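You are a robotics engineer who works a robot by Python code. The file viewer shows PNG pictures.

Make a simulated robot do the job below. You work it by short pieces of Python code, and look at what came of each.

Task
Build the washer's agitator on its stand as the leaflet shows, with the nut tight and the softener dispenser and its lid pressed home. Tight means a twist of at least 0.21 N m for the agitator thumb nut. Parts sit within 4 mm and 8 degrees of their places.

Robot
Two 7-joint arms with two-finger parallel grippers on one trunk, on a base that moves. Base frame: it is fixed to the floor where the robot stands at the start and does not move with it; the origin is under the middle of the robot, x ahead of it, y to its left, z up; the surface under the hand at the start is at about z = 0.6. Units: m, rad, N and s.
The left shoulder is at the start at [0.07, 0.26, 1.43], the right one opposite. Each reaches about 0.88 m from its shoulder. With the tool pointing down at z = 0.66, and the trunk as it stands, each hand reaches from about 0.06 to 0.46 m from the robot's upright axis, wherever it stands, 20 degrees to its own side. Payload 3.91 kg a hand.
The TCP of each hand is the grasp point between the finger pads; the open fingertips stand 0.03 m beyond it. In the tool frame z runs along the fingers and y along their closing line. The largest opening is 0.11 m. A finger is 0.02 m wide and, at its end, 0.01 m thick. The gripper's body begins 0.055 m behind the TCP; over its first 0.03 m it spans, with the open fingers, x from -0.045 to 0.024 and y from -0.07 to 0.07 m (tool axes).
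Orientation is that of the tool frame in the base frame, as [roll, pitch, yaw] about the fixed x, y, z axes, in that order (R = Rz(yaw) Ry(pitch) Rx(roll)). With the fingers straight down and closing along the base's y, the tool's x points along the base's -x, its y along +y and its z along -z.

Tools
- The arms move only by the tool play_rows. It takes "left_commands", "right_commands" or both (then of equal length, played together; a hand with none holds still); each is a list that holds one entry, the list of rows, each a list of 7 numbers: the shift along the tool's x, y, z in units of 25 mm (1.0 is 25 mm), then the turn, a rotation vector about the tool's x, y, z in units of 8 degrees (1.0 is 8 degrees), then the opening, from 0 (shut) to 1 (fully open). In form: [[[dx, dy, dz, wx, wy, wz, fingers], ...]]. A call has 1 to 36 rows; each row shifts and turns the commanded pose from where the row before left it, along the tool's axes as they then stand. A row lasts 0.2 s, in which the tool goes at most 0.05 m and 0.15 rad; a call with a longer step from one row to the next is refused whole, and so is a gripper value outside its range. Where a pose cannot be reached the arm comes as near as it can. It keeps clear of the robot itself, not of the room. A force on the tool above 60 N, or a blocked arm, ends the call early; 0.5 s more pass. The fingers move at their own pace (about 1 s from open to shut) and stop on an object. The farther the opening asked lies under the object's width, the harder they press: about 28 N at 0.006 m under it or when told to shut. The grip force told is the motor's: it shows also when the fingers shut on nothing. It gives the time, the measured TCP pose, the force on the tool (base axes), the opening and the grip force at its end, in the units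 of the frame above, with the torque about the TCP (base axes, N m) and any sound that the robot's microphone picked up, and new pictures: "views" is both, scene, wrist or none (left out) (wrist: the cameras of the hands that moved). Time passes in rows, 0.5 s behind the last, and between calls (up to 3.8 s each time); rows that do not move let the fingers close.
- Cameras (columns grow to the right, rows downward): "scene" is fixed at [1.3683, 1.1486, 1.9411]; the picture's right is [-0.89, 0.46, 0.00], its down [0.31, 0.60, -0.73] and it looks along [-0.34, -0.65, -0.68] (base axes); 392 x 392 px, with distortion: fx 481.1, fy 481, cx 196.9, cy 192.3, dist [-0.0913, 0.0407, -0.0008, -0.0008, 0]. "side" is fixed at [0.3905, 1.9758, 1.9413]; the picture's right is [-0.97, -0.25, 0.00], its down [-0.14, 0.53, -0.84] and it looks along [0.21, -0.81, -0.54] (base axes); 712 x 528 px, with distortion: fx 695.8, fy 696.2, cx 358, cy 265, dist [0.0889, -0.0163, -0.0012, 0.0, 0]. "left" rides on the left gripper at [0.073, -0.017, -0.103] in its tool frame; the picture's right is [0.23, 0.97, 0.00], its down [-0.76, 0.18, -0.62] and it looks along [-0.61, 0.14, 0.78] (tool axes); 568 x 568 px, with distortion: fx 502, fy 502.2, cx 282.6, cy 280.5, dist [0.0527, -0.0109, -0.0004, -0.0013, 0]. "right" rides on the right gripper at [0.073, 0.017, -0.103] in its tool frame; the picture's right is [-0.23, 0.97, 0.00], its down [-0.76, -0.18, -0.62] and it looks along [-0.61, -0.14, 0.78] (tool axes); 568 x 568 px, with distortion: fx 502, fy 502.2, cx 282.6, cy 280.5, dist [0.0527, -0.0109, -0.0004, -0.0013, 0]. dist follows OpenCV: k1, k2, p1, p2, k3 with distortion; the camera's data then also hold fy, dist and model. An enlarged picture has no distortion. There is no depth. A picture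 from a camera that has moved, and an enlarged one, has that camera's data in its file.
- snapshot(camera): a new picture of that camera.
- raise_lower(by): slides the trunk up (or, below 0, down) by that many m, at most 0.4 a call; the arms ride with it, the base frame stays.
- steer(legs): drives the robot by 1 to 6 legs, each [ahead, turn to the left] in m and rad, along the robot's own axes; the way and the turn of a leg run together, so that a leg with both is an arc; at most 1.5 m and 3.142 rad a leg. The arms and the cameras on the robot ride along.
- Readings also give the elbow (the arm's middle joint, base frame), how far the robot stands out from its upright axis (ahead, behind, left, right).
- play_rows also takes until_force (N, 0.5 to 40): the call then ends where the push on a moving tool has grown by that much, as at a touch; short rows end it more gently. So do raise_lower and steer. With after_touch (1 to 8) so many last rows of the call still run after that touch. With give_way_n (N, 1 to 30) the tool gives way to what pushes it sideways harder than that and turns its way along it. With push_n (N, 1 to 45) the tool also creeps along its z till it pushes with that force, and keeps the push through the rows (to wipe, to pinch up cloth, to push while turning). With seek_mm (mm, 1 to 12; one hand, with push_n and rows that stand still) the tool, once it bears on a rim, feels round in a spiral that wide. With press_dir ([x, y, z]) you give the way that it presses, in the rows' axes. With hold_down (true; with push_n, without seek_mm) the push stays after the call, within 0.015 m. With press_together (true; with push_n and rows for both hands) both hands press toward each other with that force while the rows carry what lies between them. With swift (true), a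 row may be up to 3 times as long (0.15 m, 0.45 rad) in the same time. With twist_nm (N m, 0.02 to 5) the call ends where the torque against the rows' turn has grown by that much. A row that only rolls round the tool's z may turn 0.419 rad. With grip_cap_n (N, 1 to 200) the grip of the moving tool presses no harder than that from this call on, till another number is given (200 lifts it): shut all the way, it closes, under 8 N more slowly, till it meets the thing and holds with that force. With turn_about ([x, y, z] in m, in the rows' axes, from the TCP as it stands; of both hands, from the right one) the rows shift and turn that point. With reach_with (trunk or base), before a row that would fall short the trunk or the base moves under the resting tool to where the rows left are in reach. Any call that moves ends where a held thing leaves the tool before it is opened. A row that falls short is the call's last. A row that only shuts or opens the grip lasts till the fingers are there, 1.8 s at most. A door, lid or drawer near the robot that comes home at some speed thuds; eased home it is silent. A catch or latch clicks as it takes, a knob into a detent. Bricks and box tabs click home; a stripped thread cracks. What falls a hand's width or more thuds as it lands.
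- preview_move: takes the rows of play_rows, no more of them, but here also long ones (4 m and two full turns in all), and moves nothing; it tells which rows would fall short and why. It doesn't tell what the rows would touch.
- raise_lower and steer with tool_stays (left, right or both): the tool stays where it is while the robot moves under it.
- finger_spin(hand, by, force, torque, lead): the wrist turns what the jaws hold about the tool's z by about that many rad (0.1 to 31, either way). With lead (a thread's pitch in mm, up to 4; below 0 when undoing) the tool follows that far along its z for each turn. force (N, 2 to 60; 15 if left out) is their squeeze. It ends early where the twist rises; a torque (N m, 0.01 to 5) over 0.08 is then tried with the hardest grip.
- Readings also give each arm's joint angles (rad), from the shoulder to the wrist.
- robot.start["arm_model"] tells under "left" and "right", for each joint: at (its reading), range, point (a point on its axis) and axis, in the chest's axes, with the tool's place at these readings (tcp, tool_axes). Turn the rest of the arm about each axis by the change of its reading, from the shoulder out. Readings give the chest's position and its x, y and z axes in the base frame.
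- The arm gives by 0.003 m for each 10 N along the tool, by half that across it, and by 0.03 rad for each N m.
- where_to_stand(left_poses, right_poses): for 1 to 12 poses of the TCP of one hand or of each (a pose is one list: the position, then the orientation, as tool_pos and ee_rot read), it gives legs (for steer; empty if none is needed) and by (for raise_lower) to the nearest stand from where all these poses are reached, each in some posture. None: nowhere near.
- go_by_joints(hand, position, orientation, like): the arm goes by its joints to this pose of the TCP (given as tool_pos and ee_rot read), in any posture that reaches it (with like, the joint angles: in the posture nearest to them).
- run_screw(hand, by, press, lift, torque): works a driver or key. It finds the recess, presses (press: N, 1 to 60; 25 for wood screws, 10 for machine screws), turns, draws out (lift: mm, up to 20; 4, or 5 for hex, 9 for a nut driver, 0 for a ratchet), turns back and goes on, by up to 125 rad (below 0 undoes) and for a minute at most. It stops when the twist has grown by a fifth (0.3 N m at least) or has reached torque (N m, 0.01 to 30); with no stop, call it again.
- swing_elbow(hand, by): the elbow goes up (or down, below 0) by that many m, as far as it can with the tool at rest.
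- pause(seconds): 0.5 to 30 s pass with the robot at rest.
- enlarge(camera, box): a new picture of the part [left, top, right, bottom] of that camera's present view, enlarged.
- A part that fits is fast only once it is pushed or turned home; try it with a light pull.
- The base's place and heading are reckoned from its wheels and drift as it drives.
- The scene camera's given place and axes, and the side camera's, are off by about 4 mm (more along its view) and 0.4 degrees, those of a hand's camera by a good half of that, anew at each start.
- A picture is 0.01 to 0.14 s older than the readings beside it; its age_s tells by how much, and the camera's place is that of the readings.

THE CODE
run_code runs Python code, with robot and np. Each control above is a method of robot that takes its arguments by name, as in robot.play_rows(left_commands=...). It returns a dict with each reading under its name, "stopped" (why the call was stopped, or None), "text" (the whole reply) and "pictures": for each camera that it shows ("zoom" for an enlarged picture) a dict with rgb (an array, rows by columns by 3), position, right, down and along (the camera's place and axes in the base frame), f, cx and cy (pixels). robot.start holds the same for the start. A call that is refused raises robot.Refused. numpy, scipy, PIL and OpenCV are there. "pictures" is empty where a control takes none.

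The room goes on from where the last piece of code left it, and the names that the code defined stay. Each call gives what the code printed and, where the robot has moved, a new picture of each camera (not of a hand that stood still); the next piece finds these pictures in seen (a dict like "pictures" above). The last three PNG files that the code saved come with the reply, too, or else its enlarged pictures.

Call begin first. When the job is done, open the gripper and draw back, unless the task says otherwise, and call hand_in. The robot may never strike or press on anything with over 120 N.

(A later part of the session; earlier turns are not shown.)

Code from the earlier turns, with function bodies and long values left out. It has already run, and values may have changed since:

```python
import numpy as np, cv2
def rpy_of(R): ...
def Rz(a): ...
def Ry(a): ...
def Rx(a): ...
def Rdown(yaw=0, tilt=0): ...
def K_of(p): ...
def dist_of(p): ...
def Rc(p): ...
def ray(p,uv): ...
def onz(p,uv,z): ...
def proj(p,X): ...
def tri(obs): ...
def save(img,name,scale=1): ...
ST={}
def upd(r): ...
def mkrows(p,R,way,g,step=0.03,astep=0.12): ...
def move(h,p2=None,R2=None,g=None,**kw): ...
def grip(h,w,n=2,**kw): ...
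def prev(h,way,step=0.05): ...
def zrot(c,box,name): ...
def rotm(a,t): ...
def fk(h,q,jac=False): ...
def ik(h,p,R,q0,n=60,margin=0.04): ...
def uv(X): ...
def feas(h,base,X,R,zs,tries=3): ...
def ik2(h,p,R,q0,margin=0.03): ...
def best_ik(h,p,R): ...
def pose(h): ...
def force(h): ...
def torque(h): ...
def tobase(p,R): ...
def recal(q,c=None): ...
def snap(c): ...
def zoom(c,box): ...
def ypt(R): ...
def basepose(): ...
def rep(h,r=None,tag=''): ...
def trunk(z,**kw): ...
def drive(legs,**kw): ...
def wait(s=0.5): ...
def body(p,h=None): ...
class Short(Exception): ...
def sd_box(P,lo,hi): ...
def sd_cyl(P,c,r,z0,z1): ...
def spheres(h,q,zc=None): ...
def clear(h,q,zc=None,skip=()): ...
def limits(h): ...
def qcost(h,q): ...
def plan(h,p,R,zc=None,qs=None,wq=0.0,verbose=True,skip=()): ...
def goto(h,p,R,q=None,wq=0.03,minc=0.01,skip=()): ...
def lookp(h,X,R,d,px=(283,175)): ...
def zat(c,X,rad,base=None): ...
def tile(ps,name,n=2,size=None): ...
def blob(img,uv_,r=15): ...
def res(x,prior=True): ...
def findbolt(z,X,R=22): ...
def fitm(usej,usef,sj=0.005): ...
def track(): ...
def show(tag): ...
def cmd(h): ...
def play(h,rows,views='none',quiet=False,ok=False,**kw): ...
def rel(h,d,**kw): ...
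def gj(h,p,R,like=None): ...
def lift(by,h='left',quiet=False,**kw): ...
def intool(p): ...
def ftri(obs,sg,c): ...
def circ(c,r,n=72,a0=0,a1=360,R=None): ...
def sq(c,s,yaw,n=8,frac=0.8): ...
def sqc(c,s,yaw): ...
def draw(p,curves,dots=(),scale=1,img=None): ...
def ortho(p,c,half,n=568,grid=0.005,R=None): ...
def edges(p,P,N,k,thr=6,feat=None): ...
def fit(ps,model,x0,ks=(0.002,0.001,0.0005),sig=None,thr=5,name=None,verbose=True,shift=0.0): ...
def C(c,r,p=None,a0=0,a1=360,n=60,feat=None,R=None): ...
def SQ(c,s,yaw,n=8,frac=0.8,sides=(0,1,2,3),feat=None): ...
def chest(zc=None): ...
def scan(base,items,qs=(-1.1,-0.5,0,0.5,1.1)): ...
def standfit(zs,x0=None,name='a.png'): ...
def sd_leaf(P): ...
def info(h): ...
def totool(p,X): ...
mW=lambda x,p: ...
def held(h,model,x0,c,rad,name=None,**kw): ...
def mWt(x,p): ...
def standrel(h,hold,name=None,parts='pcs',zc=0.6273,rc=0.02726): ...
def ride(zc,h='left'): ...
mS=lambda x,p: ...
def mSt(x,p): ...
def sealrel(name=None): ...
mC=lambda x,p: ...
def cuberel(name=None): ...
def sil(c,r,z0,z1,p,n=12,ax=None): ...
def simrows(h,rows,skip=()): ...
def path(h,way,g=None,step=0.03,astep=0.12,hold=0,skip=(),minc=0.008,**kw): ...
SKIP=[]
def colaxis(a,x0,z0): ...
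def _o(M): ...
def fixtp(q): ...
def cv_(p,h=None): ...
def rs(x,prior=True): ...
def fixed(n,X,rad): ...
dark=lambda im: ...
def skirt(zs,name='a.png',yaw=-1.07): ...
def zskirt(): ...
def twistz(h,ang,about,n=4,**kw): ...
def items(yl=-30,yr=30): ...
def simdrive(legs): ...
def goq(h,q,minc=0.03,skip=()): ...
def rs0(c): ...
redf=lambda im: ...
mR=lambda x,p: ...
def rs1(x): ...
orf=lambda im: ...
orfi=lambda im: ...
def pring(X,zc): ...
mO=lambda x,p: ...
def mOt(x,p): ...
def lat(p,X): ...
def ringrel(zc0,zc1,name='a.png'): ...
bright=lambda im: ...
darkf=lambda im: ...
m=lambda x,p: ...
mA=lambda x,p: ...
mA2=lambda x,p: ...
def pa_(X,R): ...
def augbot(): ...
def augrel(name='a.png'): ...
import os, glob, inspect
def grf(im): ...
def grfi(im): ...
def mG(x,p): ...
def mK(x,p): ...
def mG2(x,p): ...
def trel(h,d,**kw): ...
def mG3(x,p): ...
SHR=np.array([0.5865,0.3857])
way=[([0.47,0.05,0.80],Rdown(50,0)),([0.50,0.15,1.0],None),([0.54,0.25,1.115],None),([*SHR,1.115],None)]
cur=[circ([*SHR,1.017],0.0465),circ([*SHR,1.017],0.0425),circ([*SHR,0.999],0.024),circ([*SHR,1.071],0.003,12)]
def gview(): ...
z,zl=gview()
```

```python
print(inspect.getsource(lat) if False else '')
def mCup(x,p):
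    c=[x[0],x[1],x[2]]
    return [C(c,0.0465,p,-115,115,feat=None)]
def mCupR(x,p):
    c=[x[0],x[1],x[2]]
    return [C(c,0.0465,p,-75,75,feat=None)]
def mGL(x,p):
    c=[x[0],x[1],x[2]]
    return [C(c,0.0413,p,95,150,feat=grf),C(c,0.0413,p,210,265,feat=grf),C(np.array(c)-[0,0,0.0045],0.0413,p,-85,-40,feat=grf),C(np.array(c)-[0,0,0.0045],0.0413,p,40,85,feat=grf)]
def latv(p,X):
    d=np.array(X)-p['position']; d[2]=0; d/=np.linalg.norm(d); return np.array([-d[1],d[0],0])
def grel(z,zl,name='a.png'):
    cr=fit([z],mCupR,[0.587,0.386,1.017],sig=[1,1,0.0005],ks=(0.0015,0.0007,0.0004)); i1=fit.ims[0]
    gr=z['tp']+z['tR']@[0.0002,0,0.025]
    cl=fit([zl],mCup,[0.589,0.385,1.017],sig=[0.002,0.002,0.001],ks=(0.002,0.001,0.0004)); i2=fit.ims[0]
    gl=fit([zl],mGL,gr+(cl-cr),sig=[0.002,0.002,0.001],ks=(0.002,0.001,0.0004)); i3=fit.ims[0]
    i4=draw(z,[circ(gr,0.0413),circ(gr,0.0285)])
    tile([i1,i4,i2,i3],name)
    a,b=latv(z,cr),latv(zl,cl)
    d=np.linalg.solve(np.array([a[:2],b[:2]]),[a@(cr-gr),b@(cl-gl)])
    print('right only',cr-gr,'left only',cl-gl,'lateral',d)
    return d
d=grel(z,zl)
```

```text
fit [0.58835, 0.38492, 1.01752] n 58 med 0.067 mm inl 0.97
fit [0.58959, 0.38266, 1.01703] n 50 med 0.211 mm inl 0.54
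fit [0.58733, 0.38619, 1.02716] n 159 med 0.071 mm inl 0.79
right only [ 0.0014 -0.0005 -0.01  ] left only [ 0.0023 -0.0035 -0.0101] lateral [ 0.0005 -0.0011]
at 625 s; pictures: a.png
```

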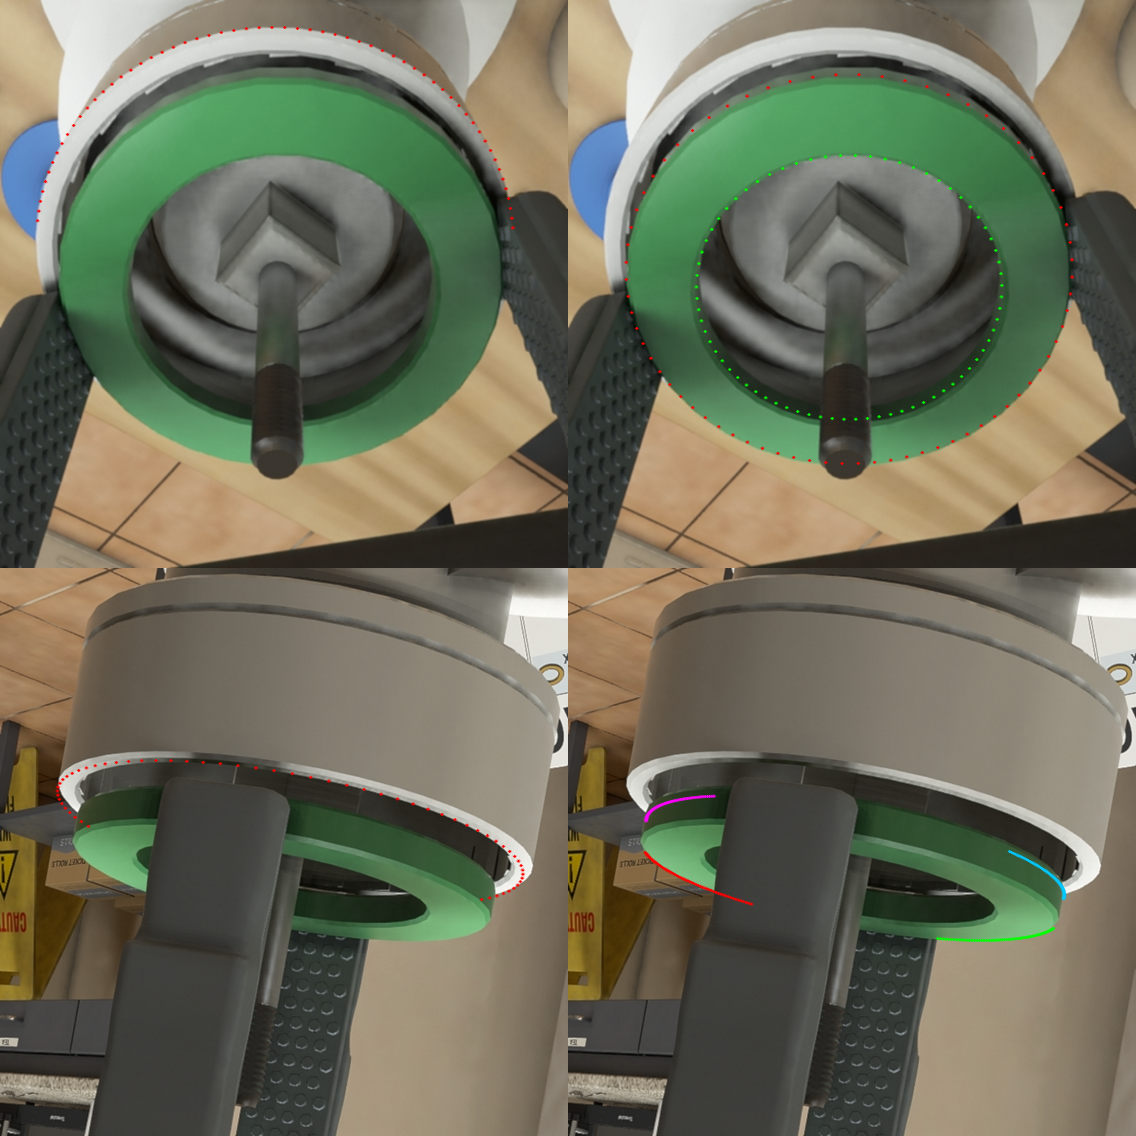

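```python
def mCup(x,p):
    c=[x[0],x[1],x[2]]
    return [C(c,x[3],p,-112,112,feat=darkf)]
cl=fit([zl],mCup,[0.590,0.385,1.017,0.047],sig=[0.002,0.002,0.002,0.002],ks=(0.002,0.001,0.0004)); i1=fit.ims[0]
def mCupR(x,p):
    c=[x[0],x[1],x[2]]
    return [C(c,x[3],p,-85,65,feat=darkf)]
cr=fit([z],mCupR,[0.588,0.385,1.017,0.047],sig=[1,1,0.0005,0.002],ks=(0.0015,0.0007,0.0004)); i2=fit.ims[0]
tile([i1,i2],'a.png')
gr=z['tp']+z['tR']@[0.0002,0,0.025]; gl=np.array([0.58733,0.38619,1.02716])
a,b=latv(z,cr[:3]),latv(zl,cl[:3])
print(np.linalg.solve(np.array([a[:2],b[:2]]),[a@(cr[:3]-gr),b@(cl[:3]-gl)]),cr[:3]-gr,cl[:3]-gl,a,b)
```

```text
fit [0.58909, 0.38467, 1.016, 0.04708] n 53 med 0.027 mm inl 1.00
fit [0.58868, 0.3852, 1.017, 0.04677] n 43 med 0.027 mm inl 1.00
[ 0.0011 -0.0006] [ 0.0017 -0.0002 -0.0106] [ 0.0018 -0.0015 -0.0112] [-0.5911  0.8066  0.    ] [0.8062 0.5917 0.    ]
at 625 s; pictures: a.png
```

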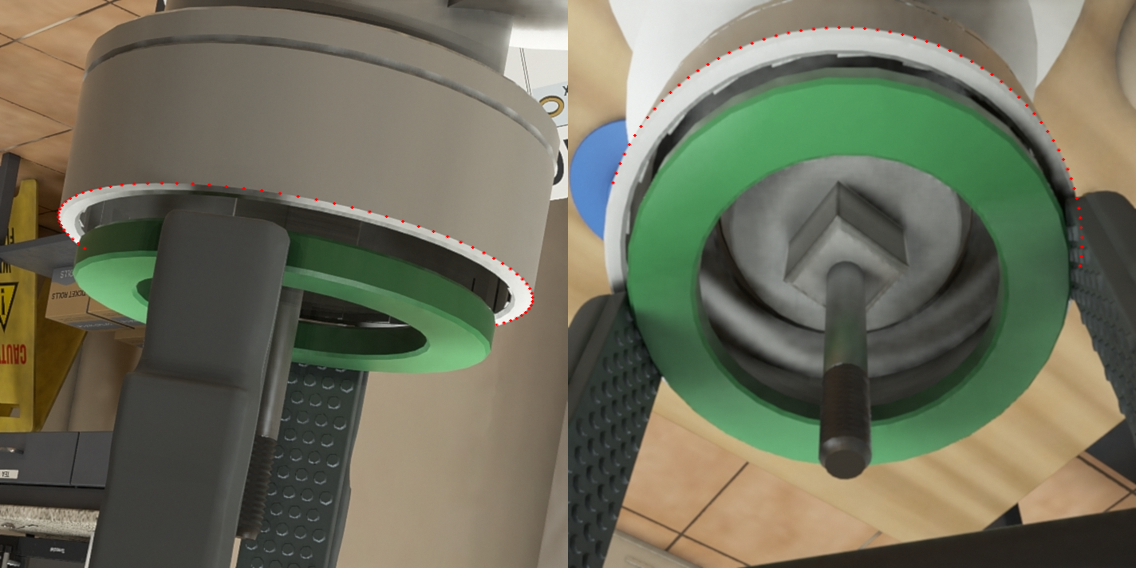

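```python
def grel(name='a.png'):
    z,zl=gview()
    cl=fit([zl],lambda x,p:mCup([*x,0.047],p),[0.589,0.385,1.016],sig=[0.002,0.002,0.002],ks=(0.002,0.001,0.0004)); i1=fit.ims[0]
    cr=fit([z],lambda x,p:mCupR([*x,0.047],p),[0.588,0.385,1.017],sig=[1,1,0.001],ks=(0.0015,0.0007,0.0004)); i2=fit.ims[0]
    gr=z['tp']+z['tR']@[0.0002,0,0.025]
    gl=fit([zl],mGL,gr+(cl-cr),sig=[0.002,0.002,0.001],ks=(0.002,0.001,0.0004)); i3=fit.ims[0]
    tile([i1,i2,i3,draw(z,[circ(gr,0.0413),circ(gr,0.0285)])],name)
    a,b=latv(z,cr),latv(zl,cl)
    d=np.linalg.solve(np.array([a[:2],b[:2]]),[a@(cr-gr),b@(cl-gl)])
    print('right only',cr-gr,'left only',cl-gl,'lateral',d); return d
rel('right',[0.0011,-0.0005,-0.004],step=0.002,until_force=2.5,hold=2)
d=grel()
```

```text
right t 626.9 p [0.5886 0.3873 1.0512] ypt [50.1  0.4 -0. ] F [-0.3  1.1 -0.1] T [-0.04  0.   -0.02] w 0.0819 gf 21.3 zc 1.289 stop None
   > left_mean force: [0.18, -0.23, 0.22]
   > right_mean force: [0.06, -0.14, -0.39]
fit [0.59024, 0.38488, 1.01833] n 54 med 0.034 mm inl 0.96
fit [0.58665, 0.38574, 1.01657] n 42 med 0.028 mm inl 1.00
fit [0.59067, 0.38622, 1.02793] n 167 med 0.092 mm inl 0.74
right only [-0.0004  0.0003 -0.0092] left only [-0.0004 -0.0013 -0.0096] lateral [-0.0012 -0.0003]
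at 627 s; pictures: scene, side, a.png
```

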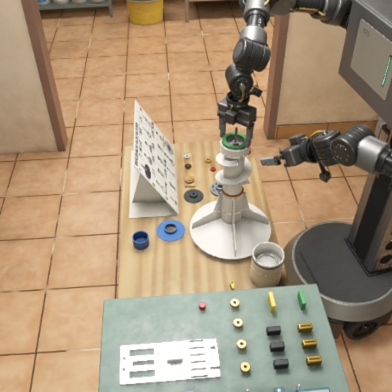

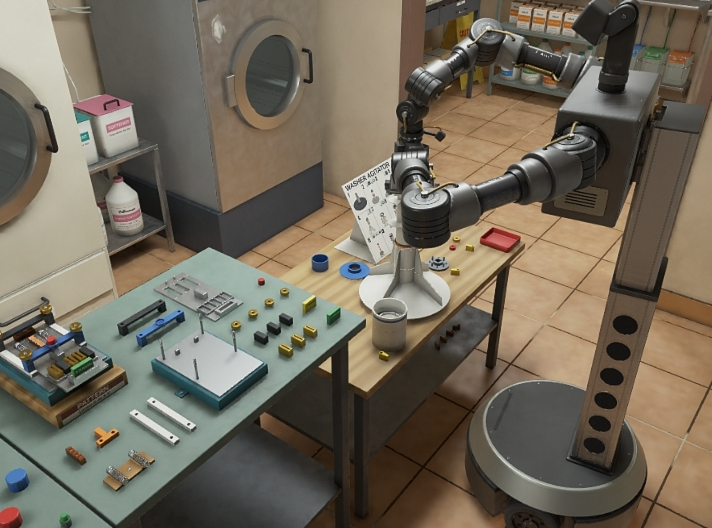

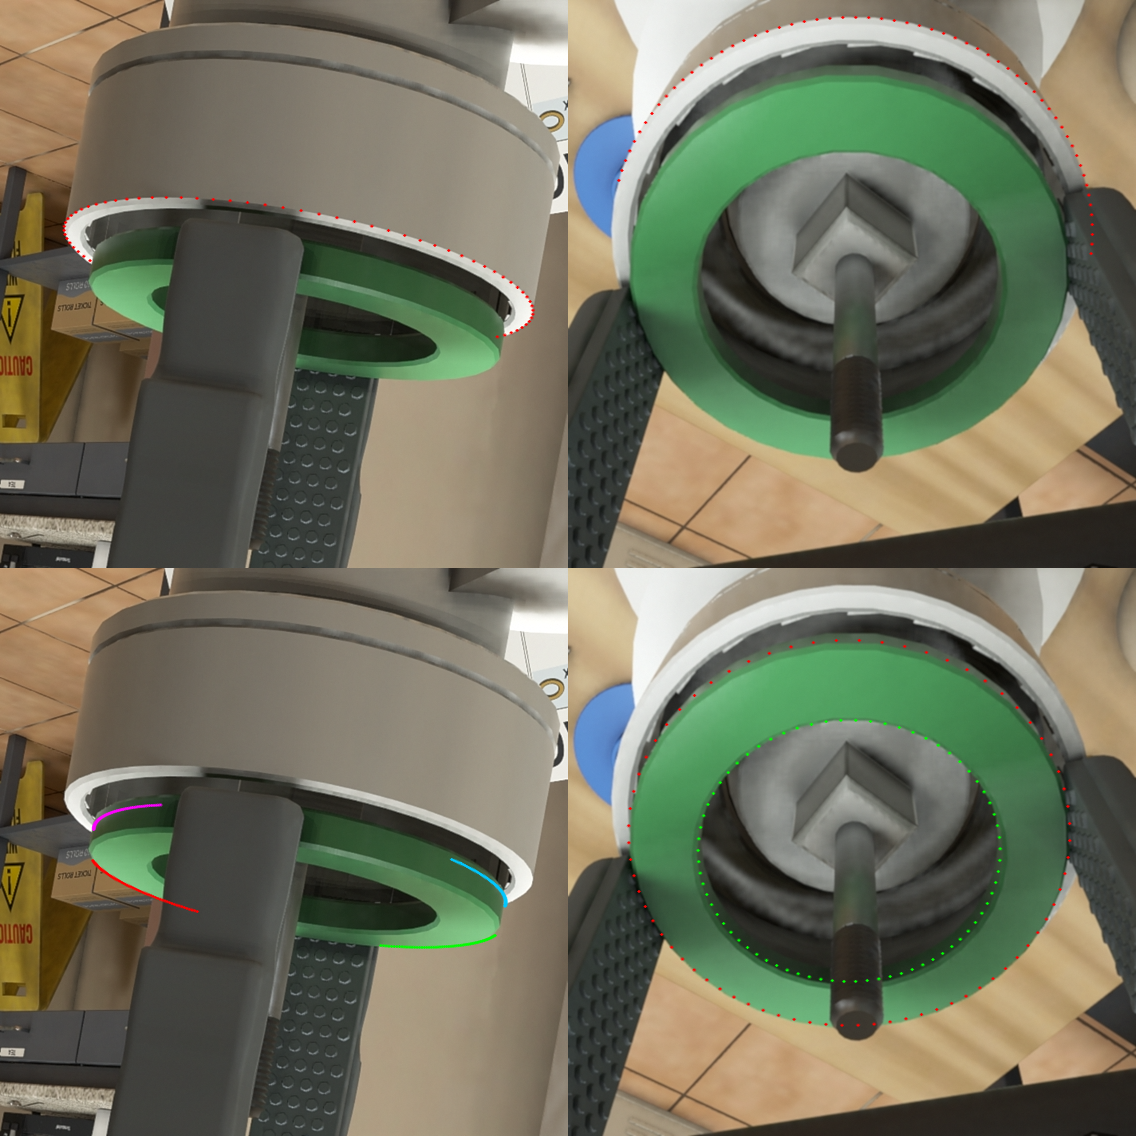

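```python
rel('right',[-0.0005,-0.0001,-0.0035],step=0.0015,until_force=2,hold=2)
d=grel()
```

```text
right t 628.3 p [0.5883 0.3857 1.0486] ypt [50.1  0.3  0. ] F [-0.6  0.2  0.3] T [-0.   -0.02  0.01] w 0.0819 gf 22.0 zc 1.289 stop stopped in row 4 (right hand): the force on the tool changed by as much as was asked; the commanded pose now lies on the row's line, as far along as the tool got
   > stopped in row 4 (right hand): the force on the tool changed by as much as was asked; the commanded pose now lies on the row's line, as far along as the tool got
fit [0.59034, 0.38506, 1.01836] n 57 med 0.063 mm inl 0.89
fit [0.58855, 0.38618, 1.01647] n 43 med 0.033 mm inl 1.00
fit [0.58899, 0.38884, 1.02517] n 157 med 0.117 mm inl 0.71
right only [-0.0001  0.0001 -0.0061] left only [ 0.0013 -0.0038 -0.0068] lateral [-0.001  -0.0006]
at 628 s; pictures: scene, right, side, a.png
```

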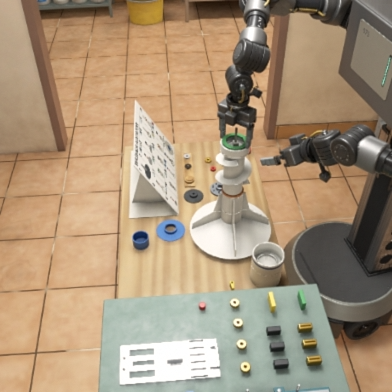

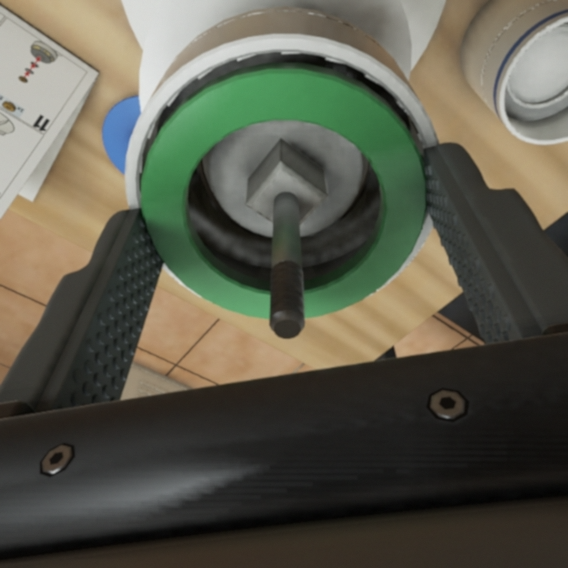

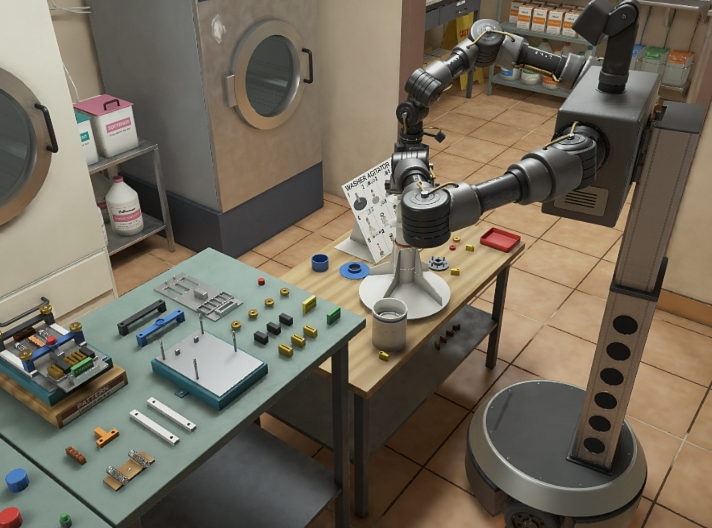

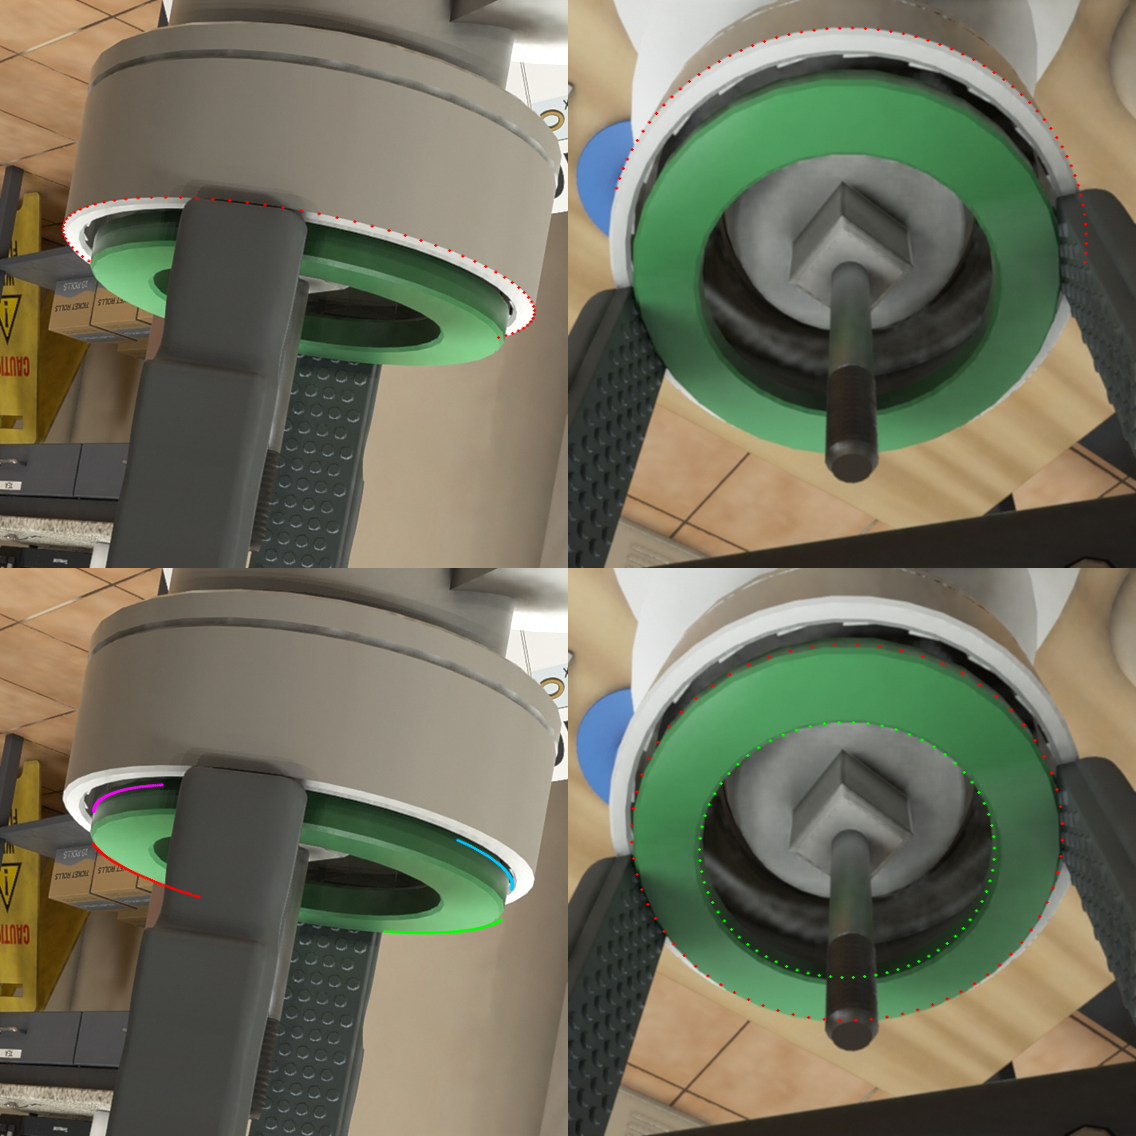

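```python
rel('right',[-0.0006,-0.0003,-0.0022],step=0.0012,until_force=3.5,hold=3)
d=grel()
```

```text
right t 629.5 p [0.5901 0.3857 1.0483] ypt [50.1  0.3  0.1] F [-0.4  0.3  0.8] T [ 0.02  0.03 -0.02] w 0.0819 gf 21.4 zc 1.289 stop stopped in row 3 (right hand): the force on the tool changed by as much as was asked; the commanded pose now lies on the row's line, as far along as the tool got
   > stopped in row 3 (right hand): the force on the tool changed by as much as was asked; the commanded pose now lies on the row's line, as far along as the tool got
fit [0.5905, 0.38474, 1.01846] n 57 med 0.060 mm inl 0.91
fit [0.58788, 0.38583, 1.01649] n 43 med 0.029 mm inl 0.98
fit [0.58876, 0.38831, 1.02522] n 159 med 0.125 mm inl 0.70
right only [ 0.0002  0.0004 -0.006 ] left only [ 0.0017 -0.0036 -0.0068] lateral [-0.0007 -0.0003]
at 629 s; pictures: scene, side, a.png
```

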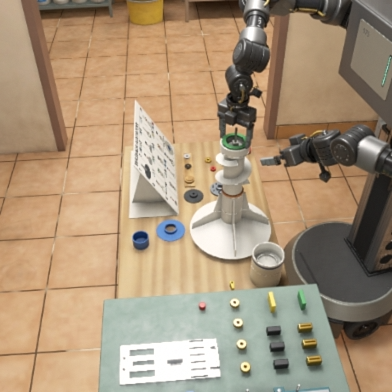

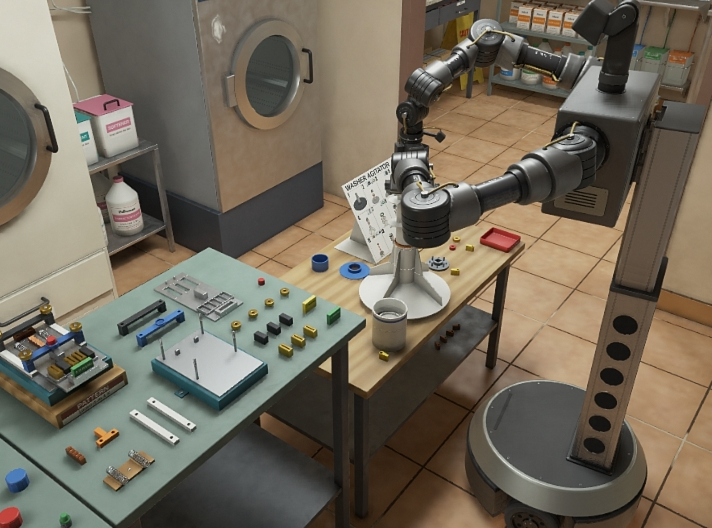

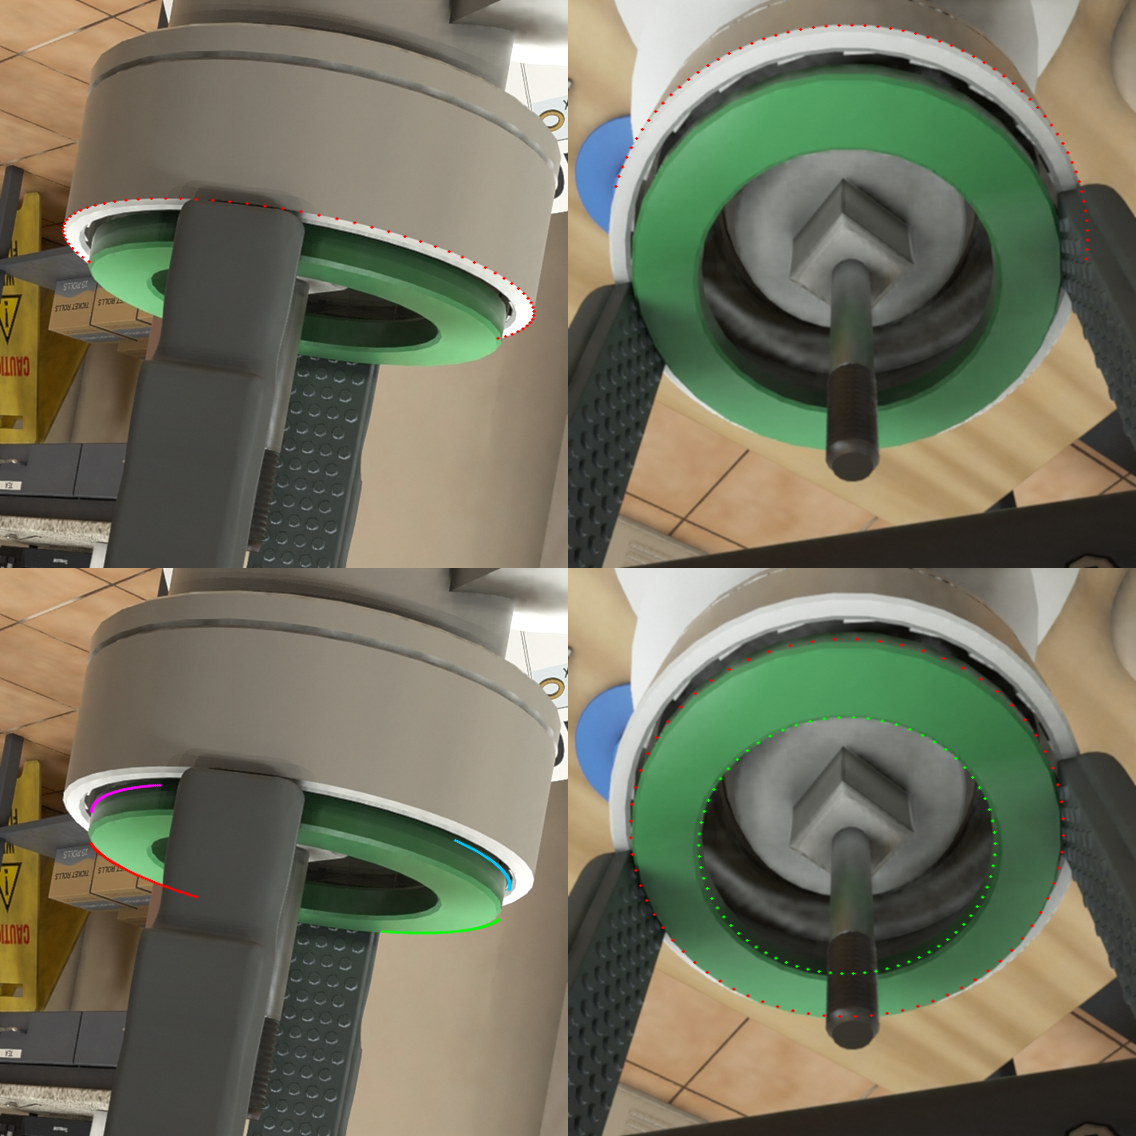

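```python
grip('right',0.088,4)
z,zl=gview(); tile([z,zl],'a.png')
```

```text
right t 630.6 p [0.5903 0.3857 1.0484] ypt [50.1  0.3  0. ] F [ 0.4 -0.1  1.2] T [-0.06  0.02  0.  ] w 0.0879 gf 0.3 zc 1.289 stop None
   > left_mean force: [-0.1, 0.02, -0.08]
   > right_mean force: [0.07, -0.54, 0.59]
at 631 s; pictures: scene, right, side, a.png
```

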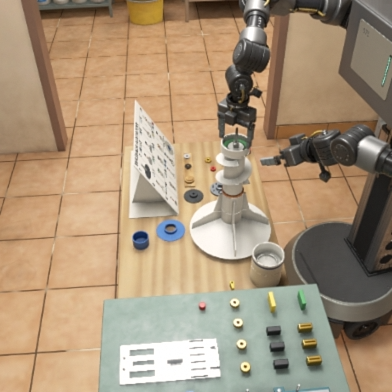

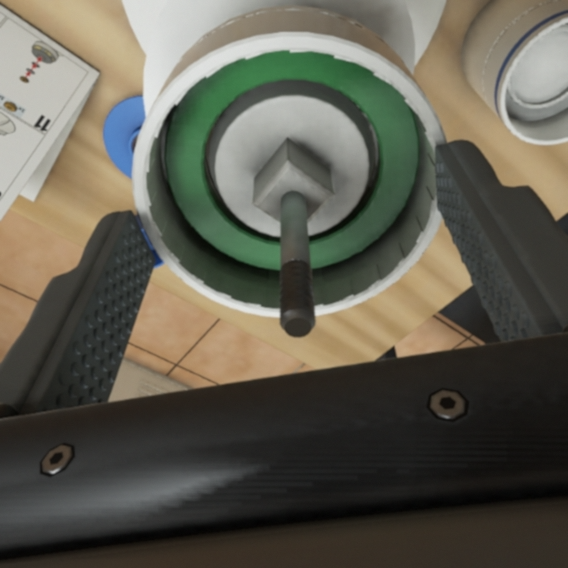

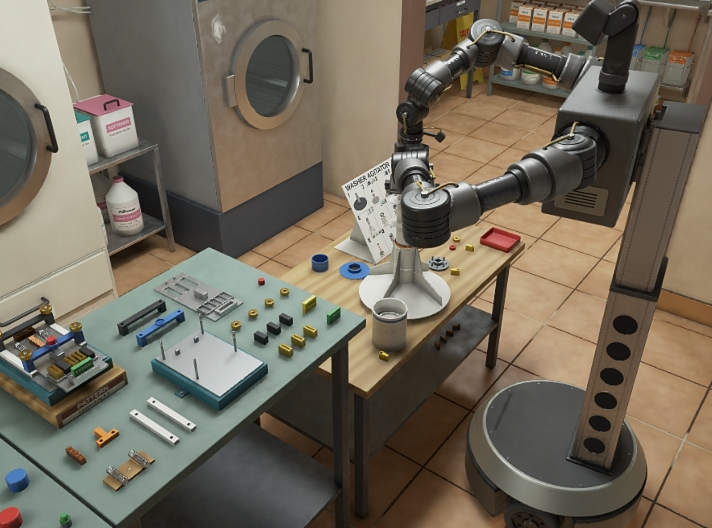

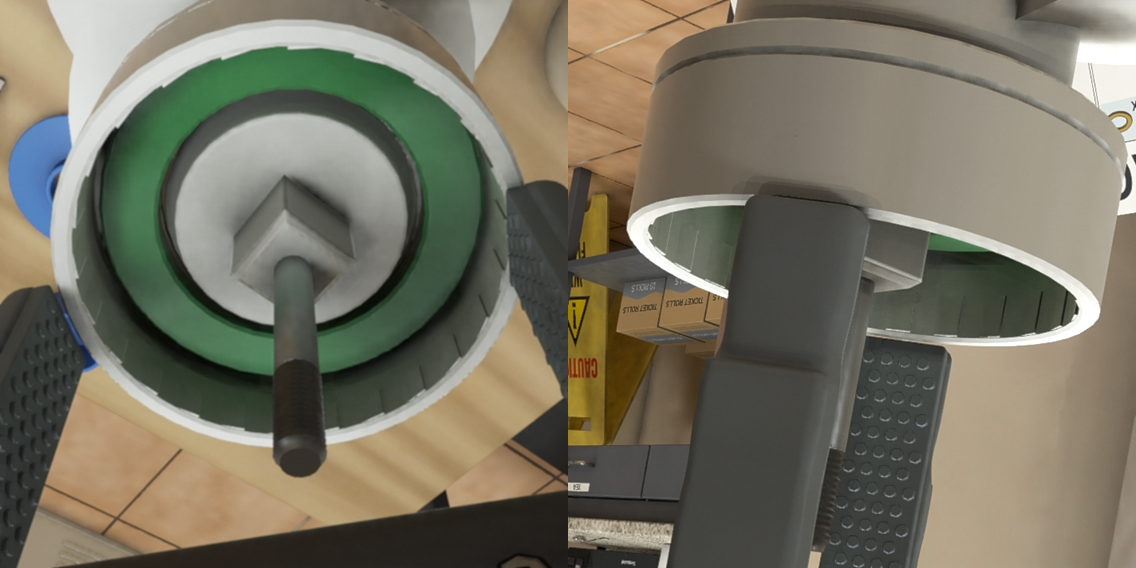

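```python
rel('right',[0,0,0.03],step=0.01,hold=2)
z=zat('right',[*SHR,1.005],0.052)
def mT(x,p):
    c=np.array([x[0],x[1],x[2]]); g=[x[3],x[4],x[5]]
    return [C(c,0.047,p,-85,85,feat=darkf),C(g,0.0285,p,-80,80,feat=grfi),C(g,0.0413,p,70,160,feat=grf),C(g,0.0413,p,200,290,feat=grf)]
x=fit([z],mT,[0.588,0.3857,1.017,0.588,0.3857,0.996],name='a.png',ks=(0.002,0.001,0.0004))
save(ortho(z,[0.588,0.3857,1.0167],0.02,grid=0.002),'b.png')
```

```text
right t 631.7 p [0.5892 0.3839 1.0778] ypt [50.1  0.3  0.1] F [-0.1 -0.3 -0.2] T [-0.04 -0.01  0.  ] w 0.0882 gf 0.0 zc 1.289 stop None
   > left_mean force: [-0.02, 0.2, 0.17]
   > right_mean force: [-0.25, -0.23, 0.31]
fit [0.58785, 0.38644, 1.01521, 0.58594, 0.38565, 0.99759] n 226 med 0.056 mm inl 0.95
at 632 s; pictures: scene, right, side, a.png, b.png
```

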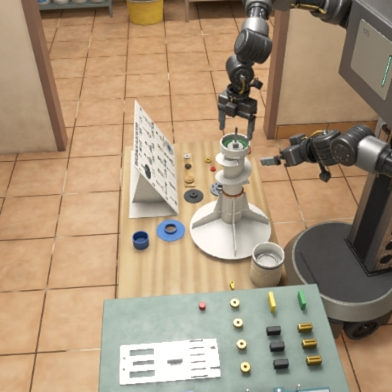

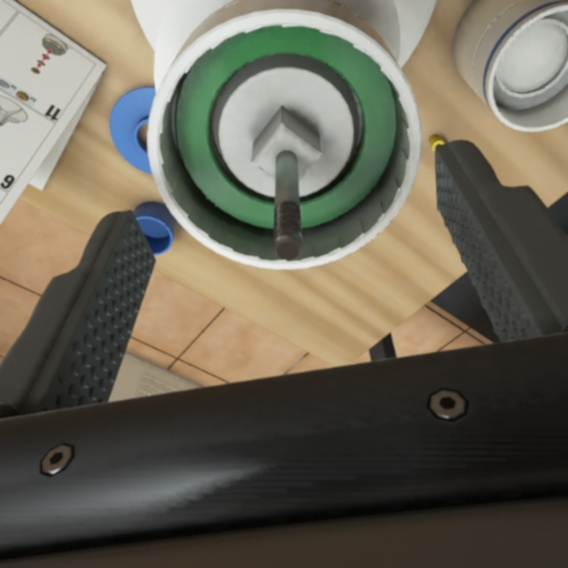

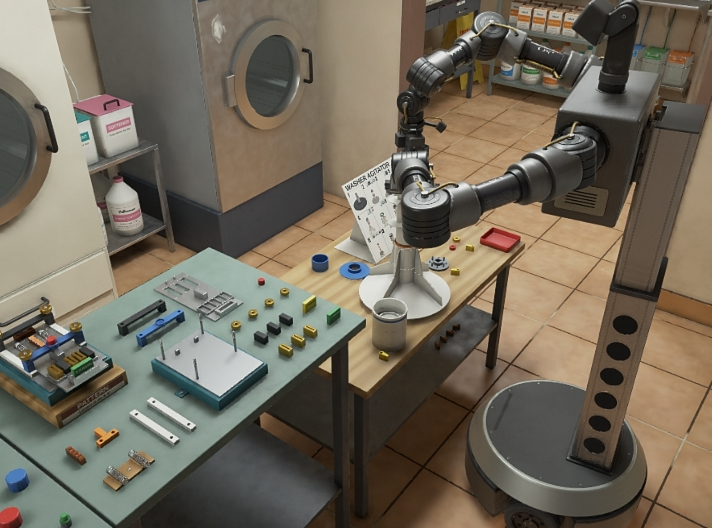

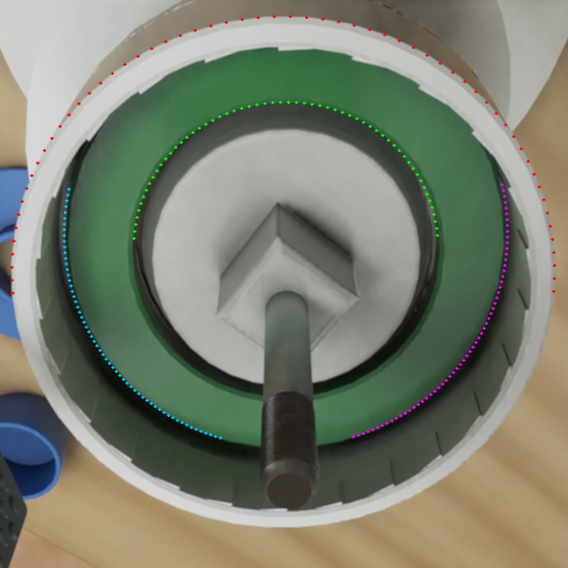

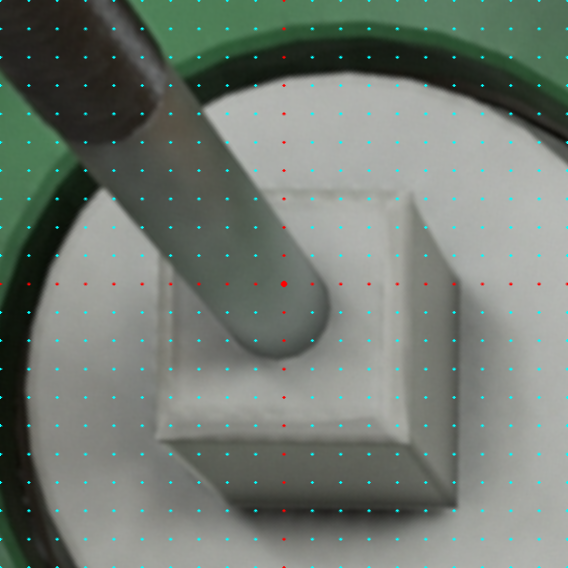

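```python
KC=np.array([0.5975,0.1563,0.6183])
rel('right',[0,0,0.04],step=0.02,quiet=True)
SKIP[:]=[]
way=[([0.54,0.25,1.117],Rdown(50,0)),([0.52,0.15,1.0],None),([0.54,0.13,0.80],Rdown(35,0)),(KC+[0,0,0.06],Rdown(30,0))]
prev('right',way)
p,R=cmd('right'); print(simrows('right',mkrows(p,R,way,0.7)))
```

```text
every row is in reach
((0.069, 'agi2', 14), array([ 1.1468,  0.252 , -2.2199,  0.9853, -0.7263,  0.0175,  2.1062]))
at 633 s; pictures: scene, right, side
```

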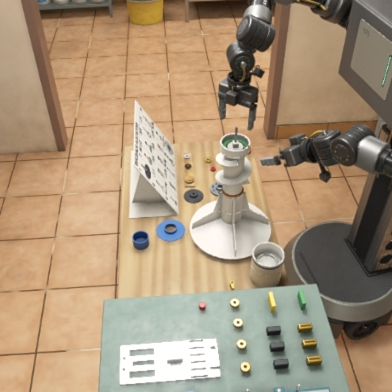

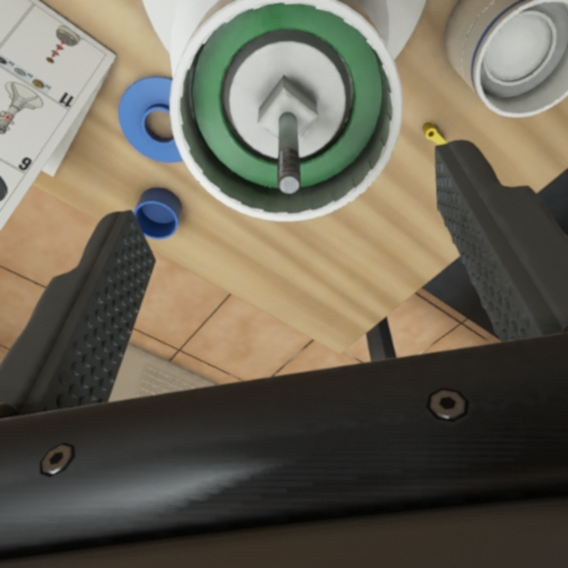

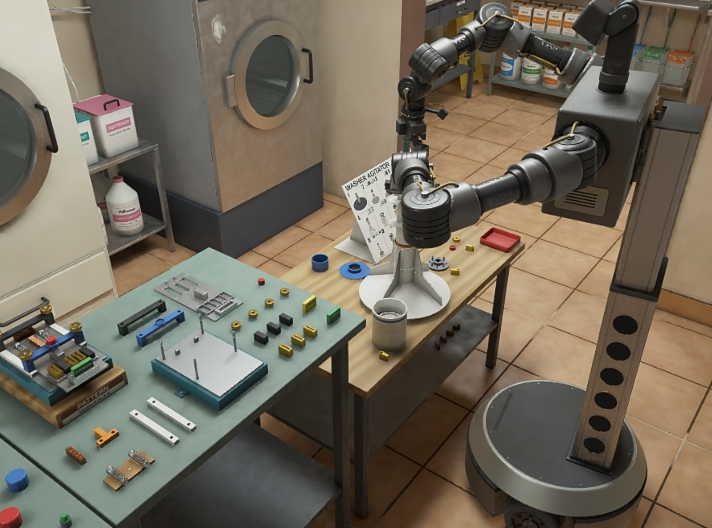

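```python
path('right',way[:1],step=0.025,skip=('agis',),quiet=True)
path('right',way[1:],step=0.025,g=0.042/0.11,hold=2); info('right')
def mK2(x,p):
    ch=np.array(x[:3]); c=ch-[0,0,0.0119]
    return [C(c,0.0402,p,-60,60),C(ch,0.0169,p,-70,70),SQ(ch,0.0192,x[3])]
z=zat('right',KC,0.045)
xk=fit([z],mK2,[*KC,-15],name='a.png'); print(totool(z,xk[:3]))
```

```text
right t 639.5 p [0.6021 0.1605 0.6798] ypt [30.2  0.2 -0.1] F [0.4 0.3 1.5] T [-0.01 -0.   -0.01] w 0.0417 gf 0.1 zc 1.2889 stop None
   > left_mean force: [0.15, -0.14, 0.09]
   > right_mean force: [0.83, -0.43, -0.64]
   q [1.131, 0.253, -2.157, 0.963, -0.766, -0.005, 2.061] (0.07, 'agi2', 14)
fit [0.59617, 0.15519, 0.61983, -15.10287] n 122 med 0.047 mm inl 0.86
[ 0.0059 -0.0035  0.0597]
at 640 s; pictures: scene, right, side, a.png
```

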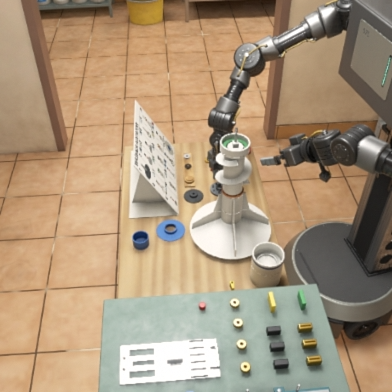

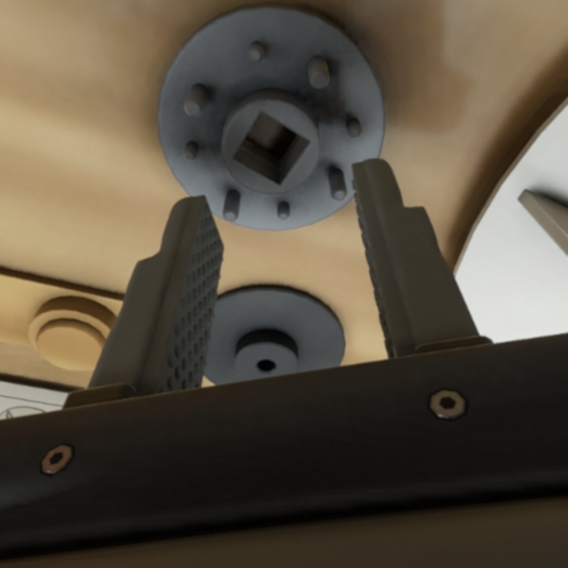

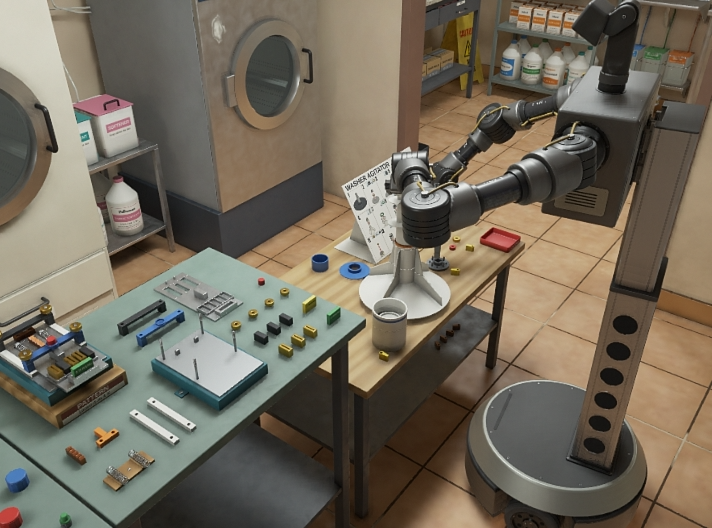

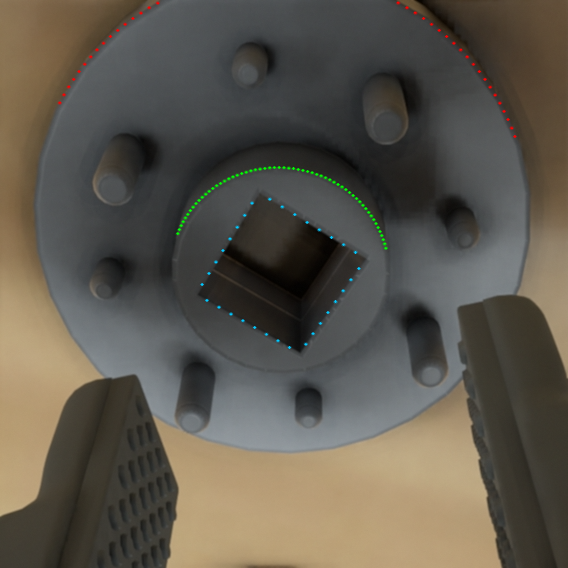

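```python
trel('right',[0.0059,-0.0035,0.023],step=0.008,hold=2)
z=zat('right',xk[:3],0.045)
xk=fit([z],mK2,xk,name='a.png'); t=totool(z,xk[:3]); print(t)
```

```text
right t 641.0 p [0.5956 0.154  0.6585] ypt [30.2  0.2 -0.1] F [ 0.5 -0.2 -0.9] T [0.02 0.02 0.01] w 0.0417 gf 0.0 zc 1.2889 stop None
   > left_mean force: [0.03, 0.11, -0.04]
   > right_mean force: [-0.13, -0.23, 0.37]
fit [0.59706, 0.15575, 0.6195, -15.31057] n 127 med 0.123 mm inl 0.87
[-0.0024 -0.0001  0.0376]
at 641 s; pictures: scene, right, side, a.png
```

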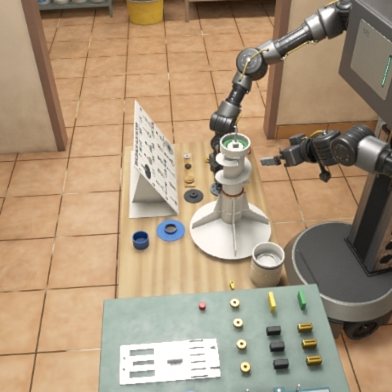

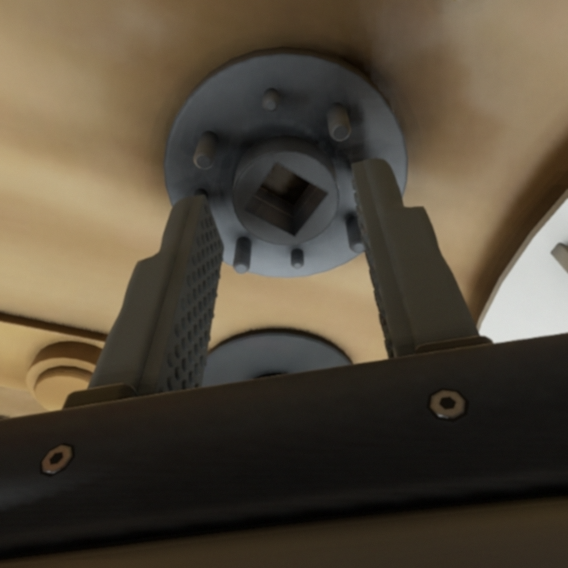

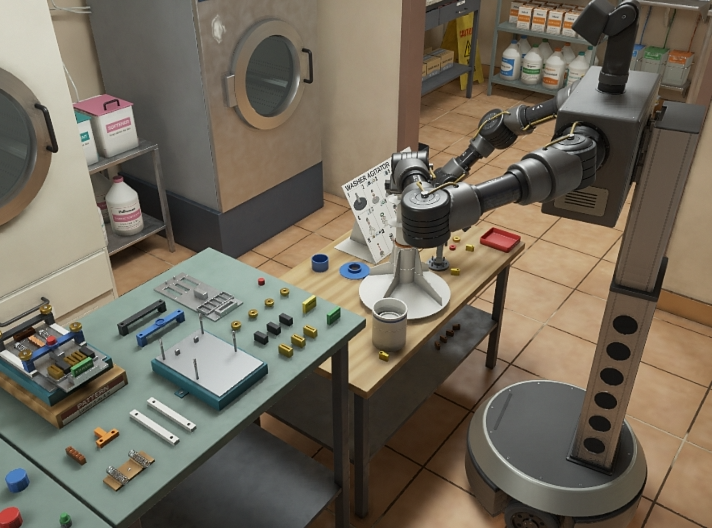

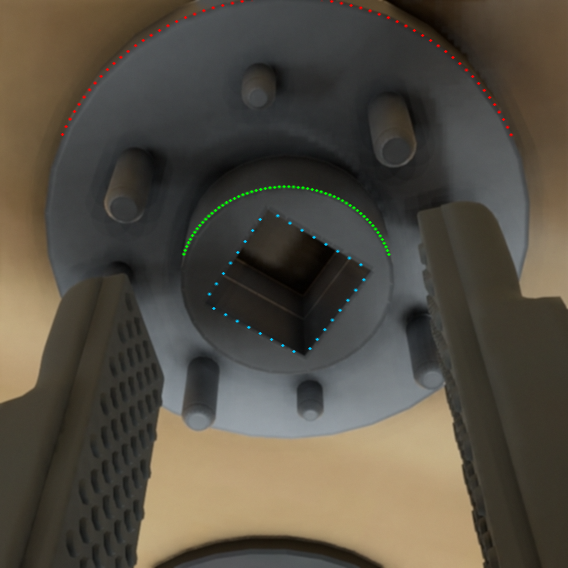

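```python
trel('right',[-0.0017,0,0.005],step=0.003,quiet=True)
trel('right',[0,0,0.009],step=0.002,hold=2,until_force=3.5)
z=zat('right',xk[:3],0.045)
xk=fit([z],mK2,xk,name='a.png'); t=totool(z,xk[:3]); print(t)
```

```text
right t 643.5 p [0.5977 0.1536 0.6461] ypt [30.1  0.3 -0.1] F [ 0.3  0.7 -0.7] T [ 0.    0.   -0.01] w 0.0418 gf 0.1 zc 1.2889 stop stopped in row 7 (right hand): the force on the tool changed by as much as was asked; the commanded pose now lies on the row's line, as far along as the tool got
   > left_mean force: [-0.58, -0.77, -0.42]
   > right_mean force: [-0.17, 0.8, 3.04]
   > stopped in row 7 (right hand): the force on the tool changed by as much as was asked; the commanded pose now lies on the row's line, as far along as the tool got
fit [0.59704, 0.15597, 0.61923, -15.00862] n 103 med 0.090 mm inl 0.92
[-0.0006  0.0004  0.0251]
at 644 s; pictures: scene, right, side, a.png
```

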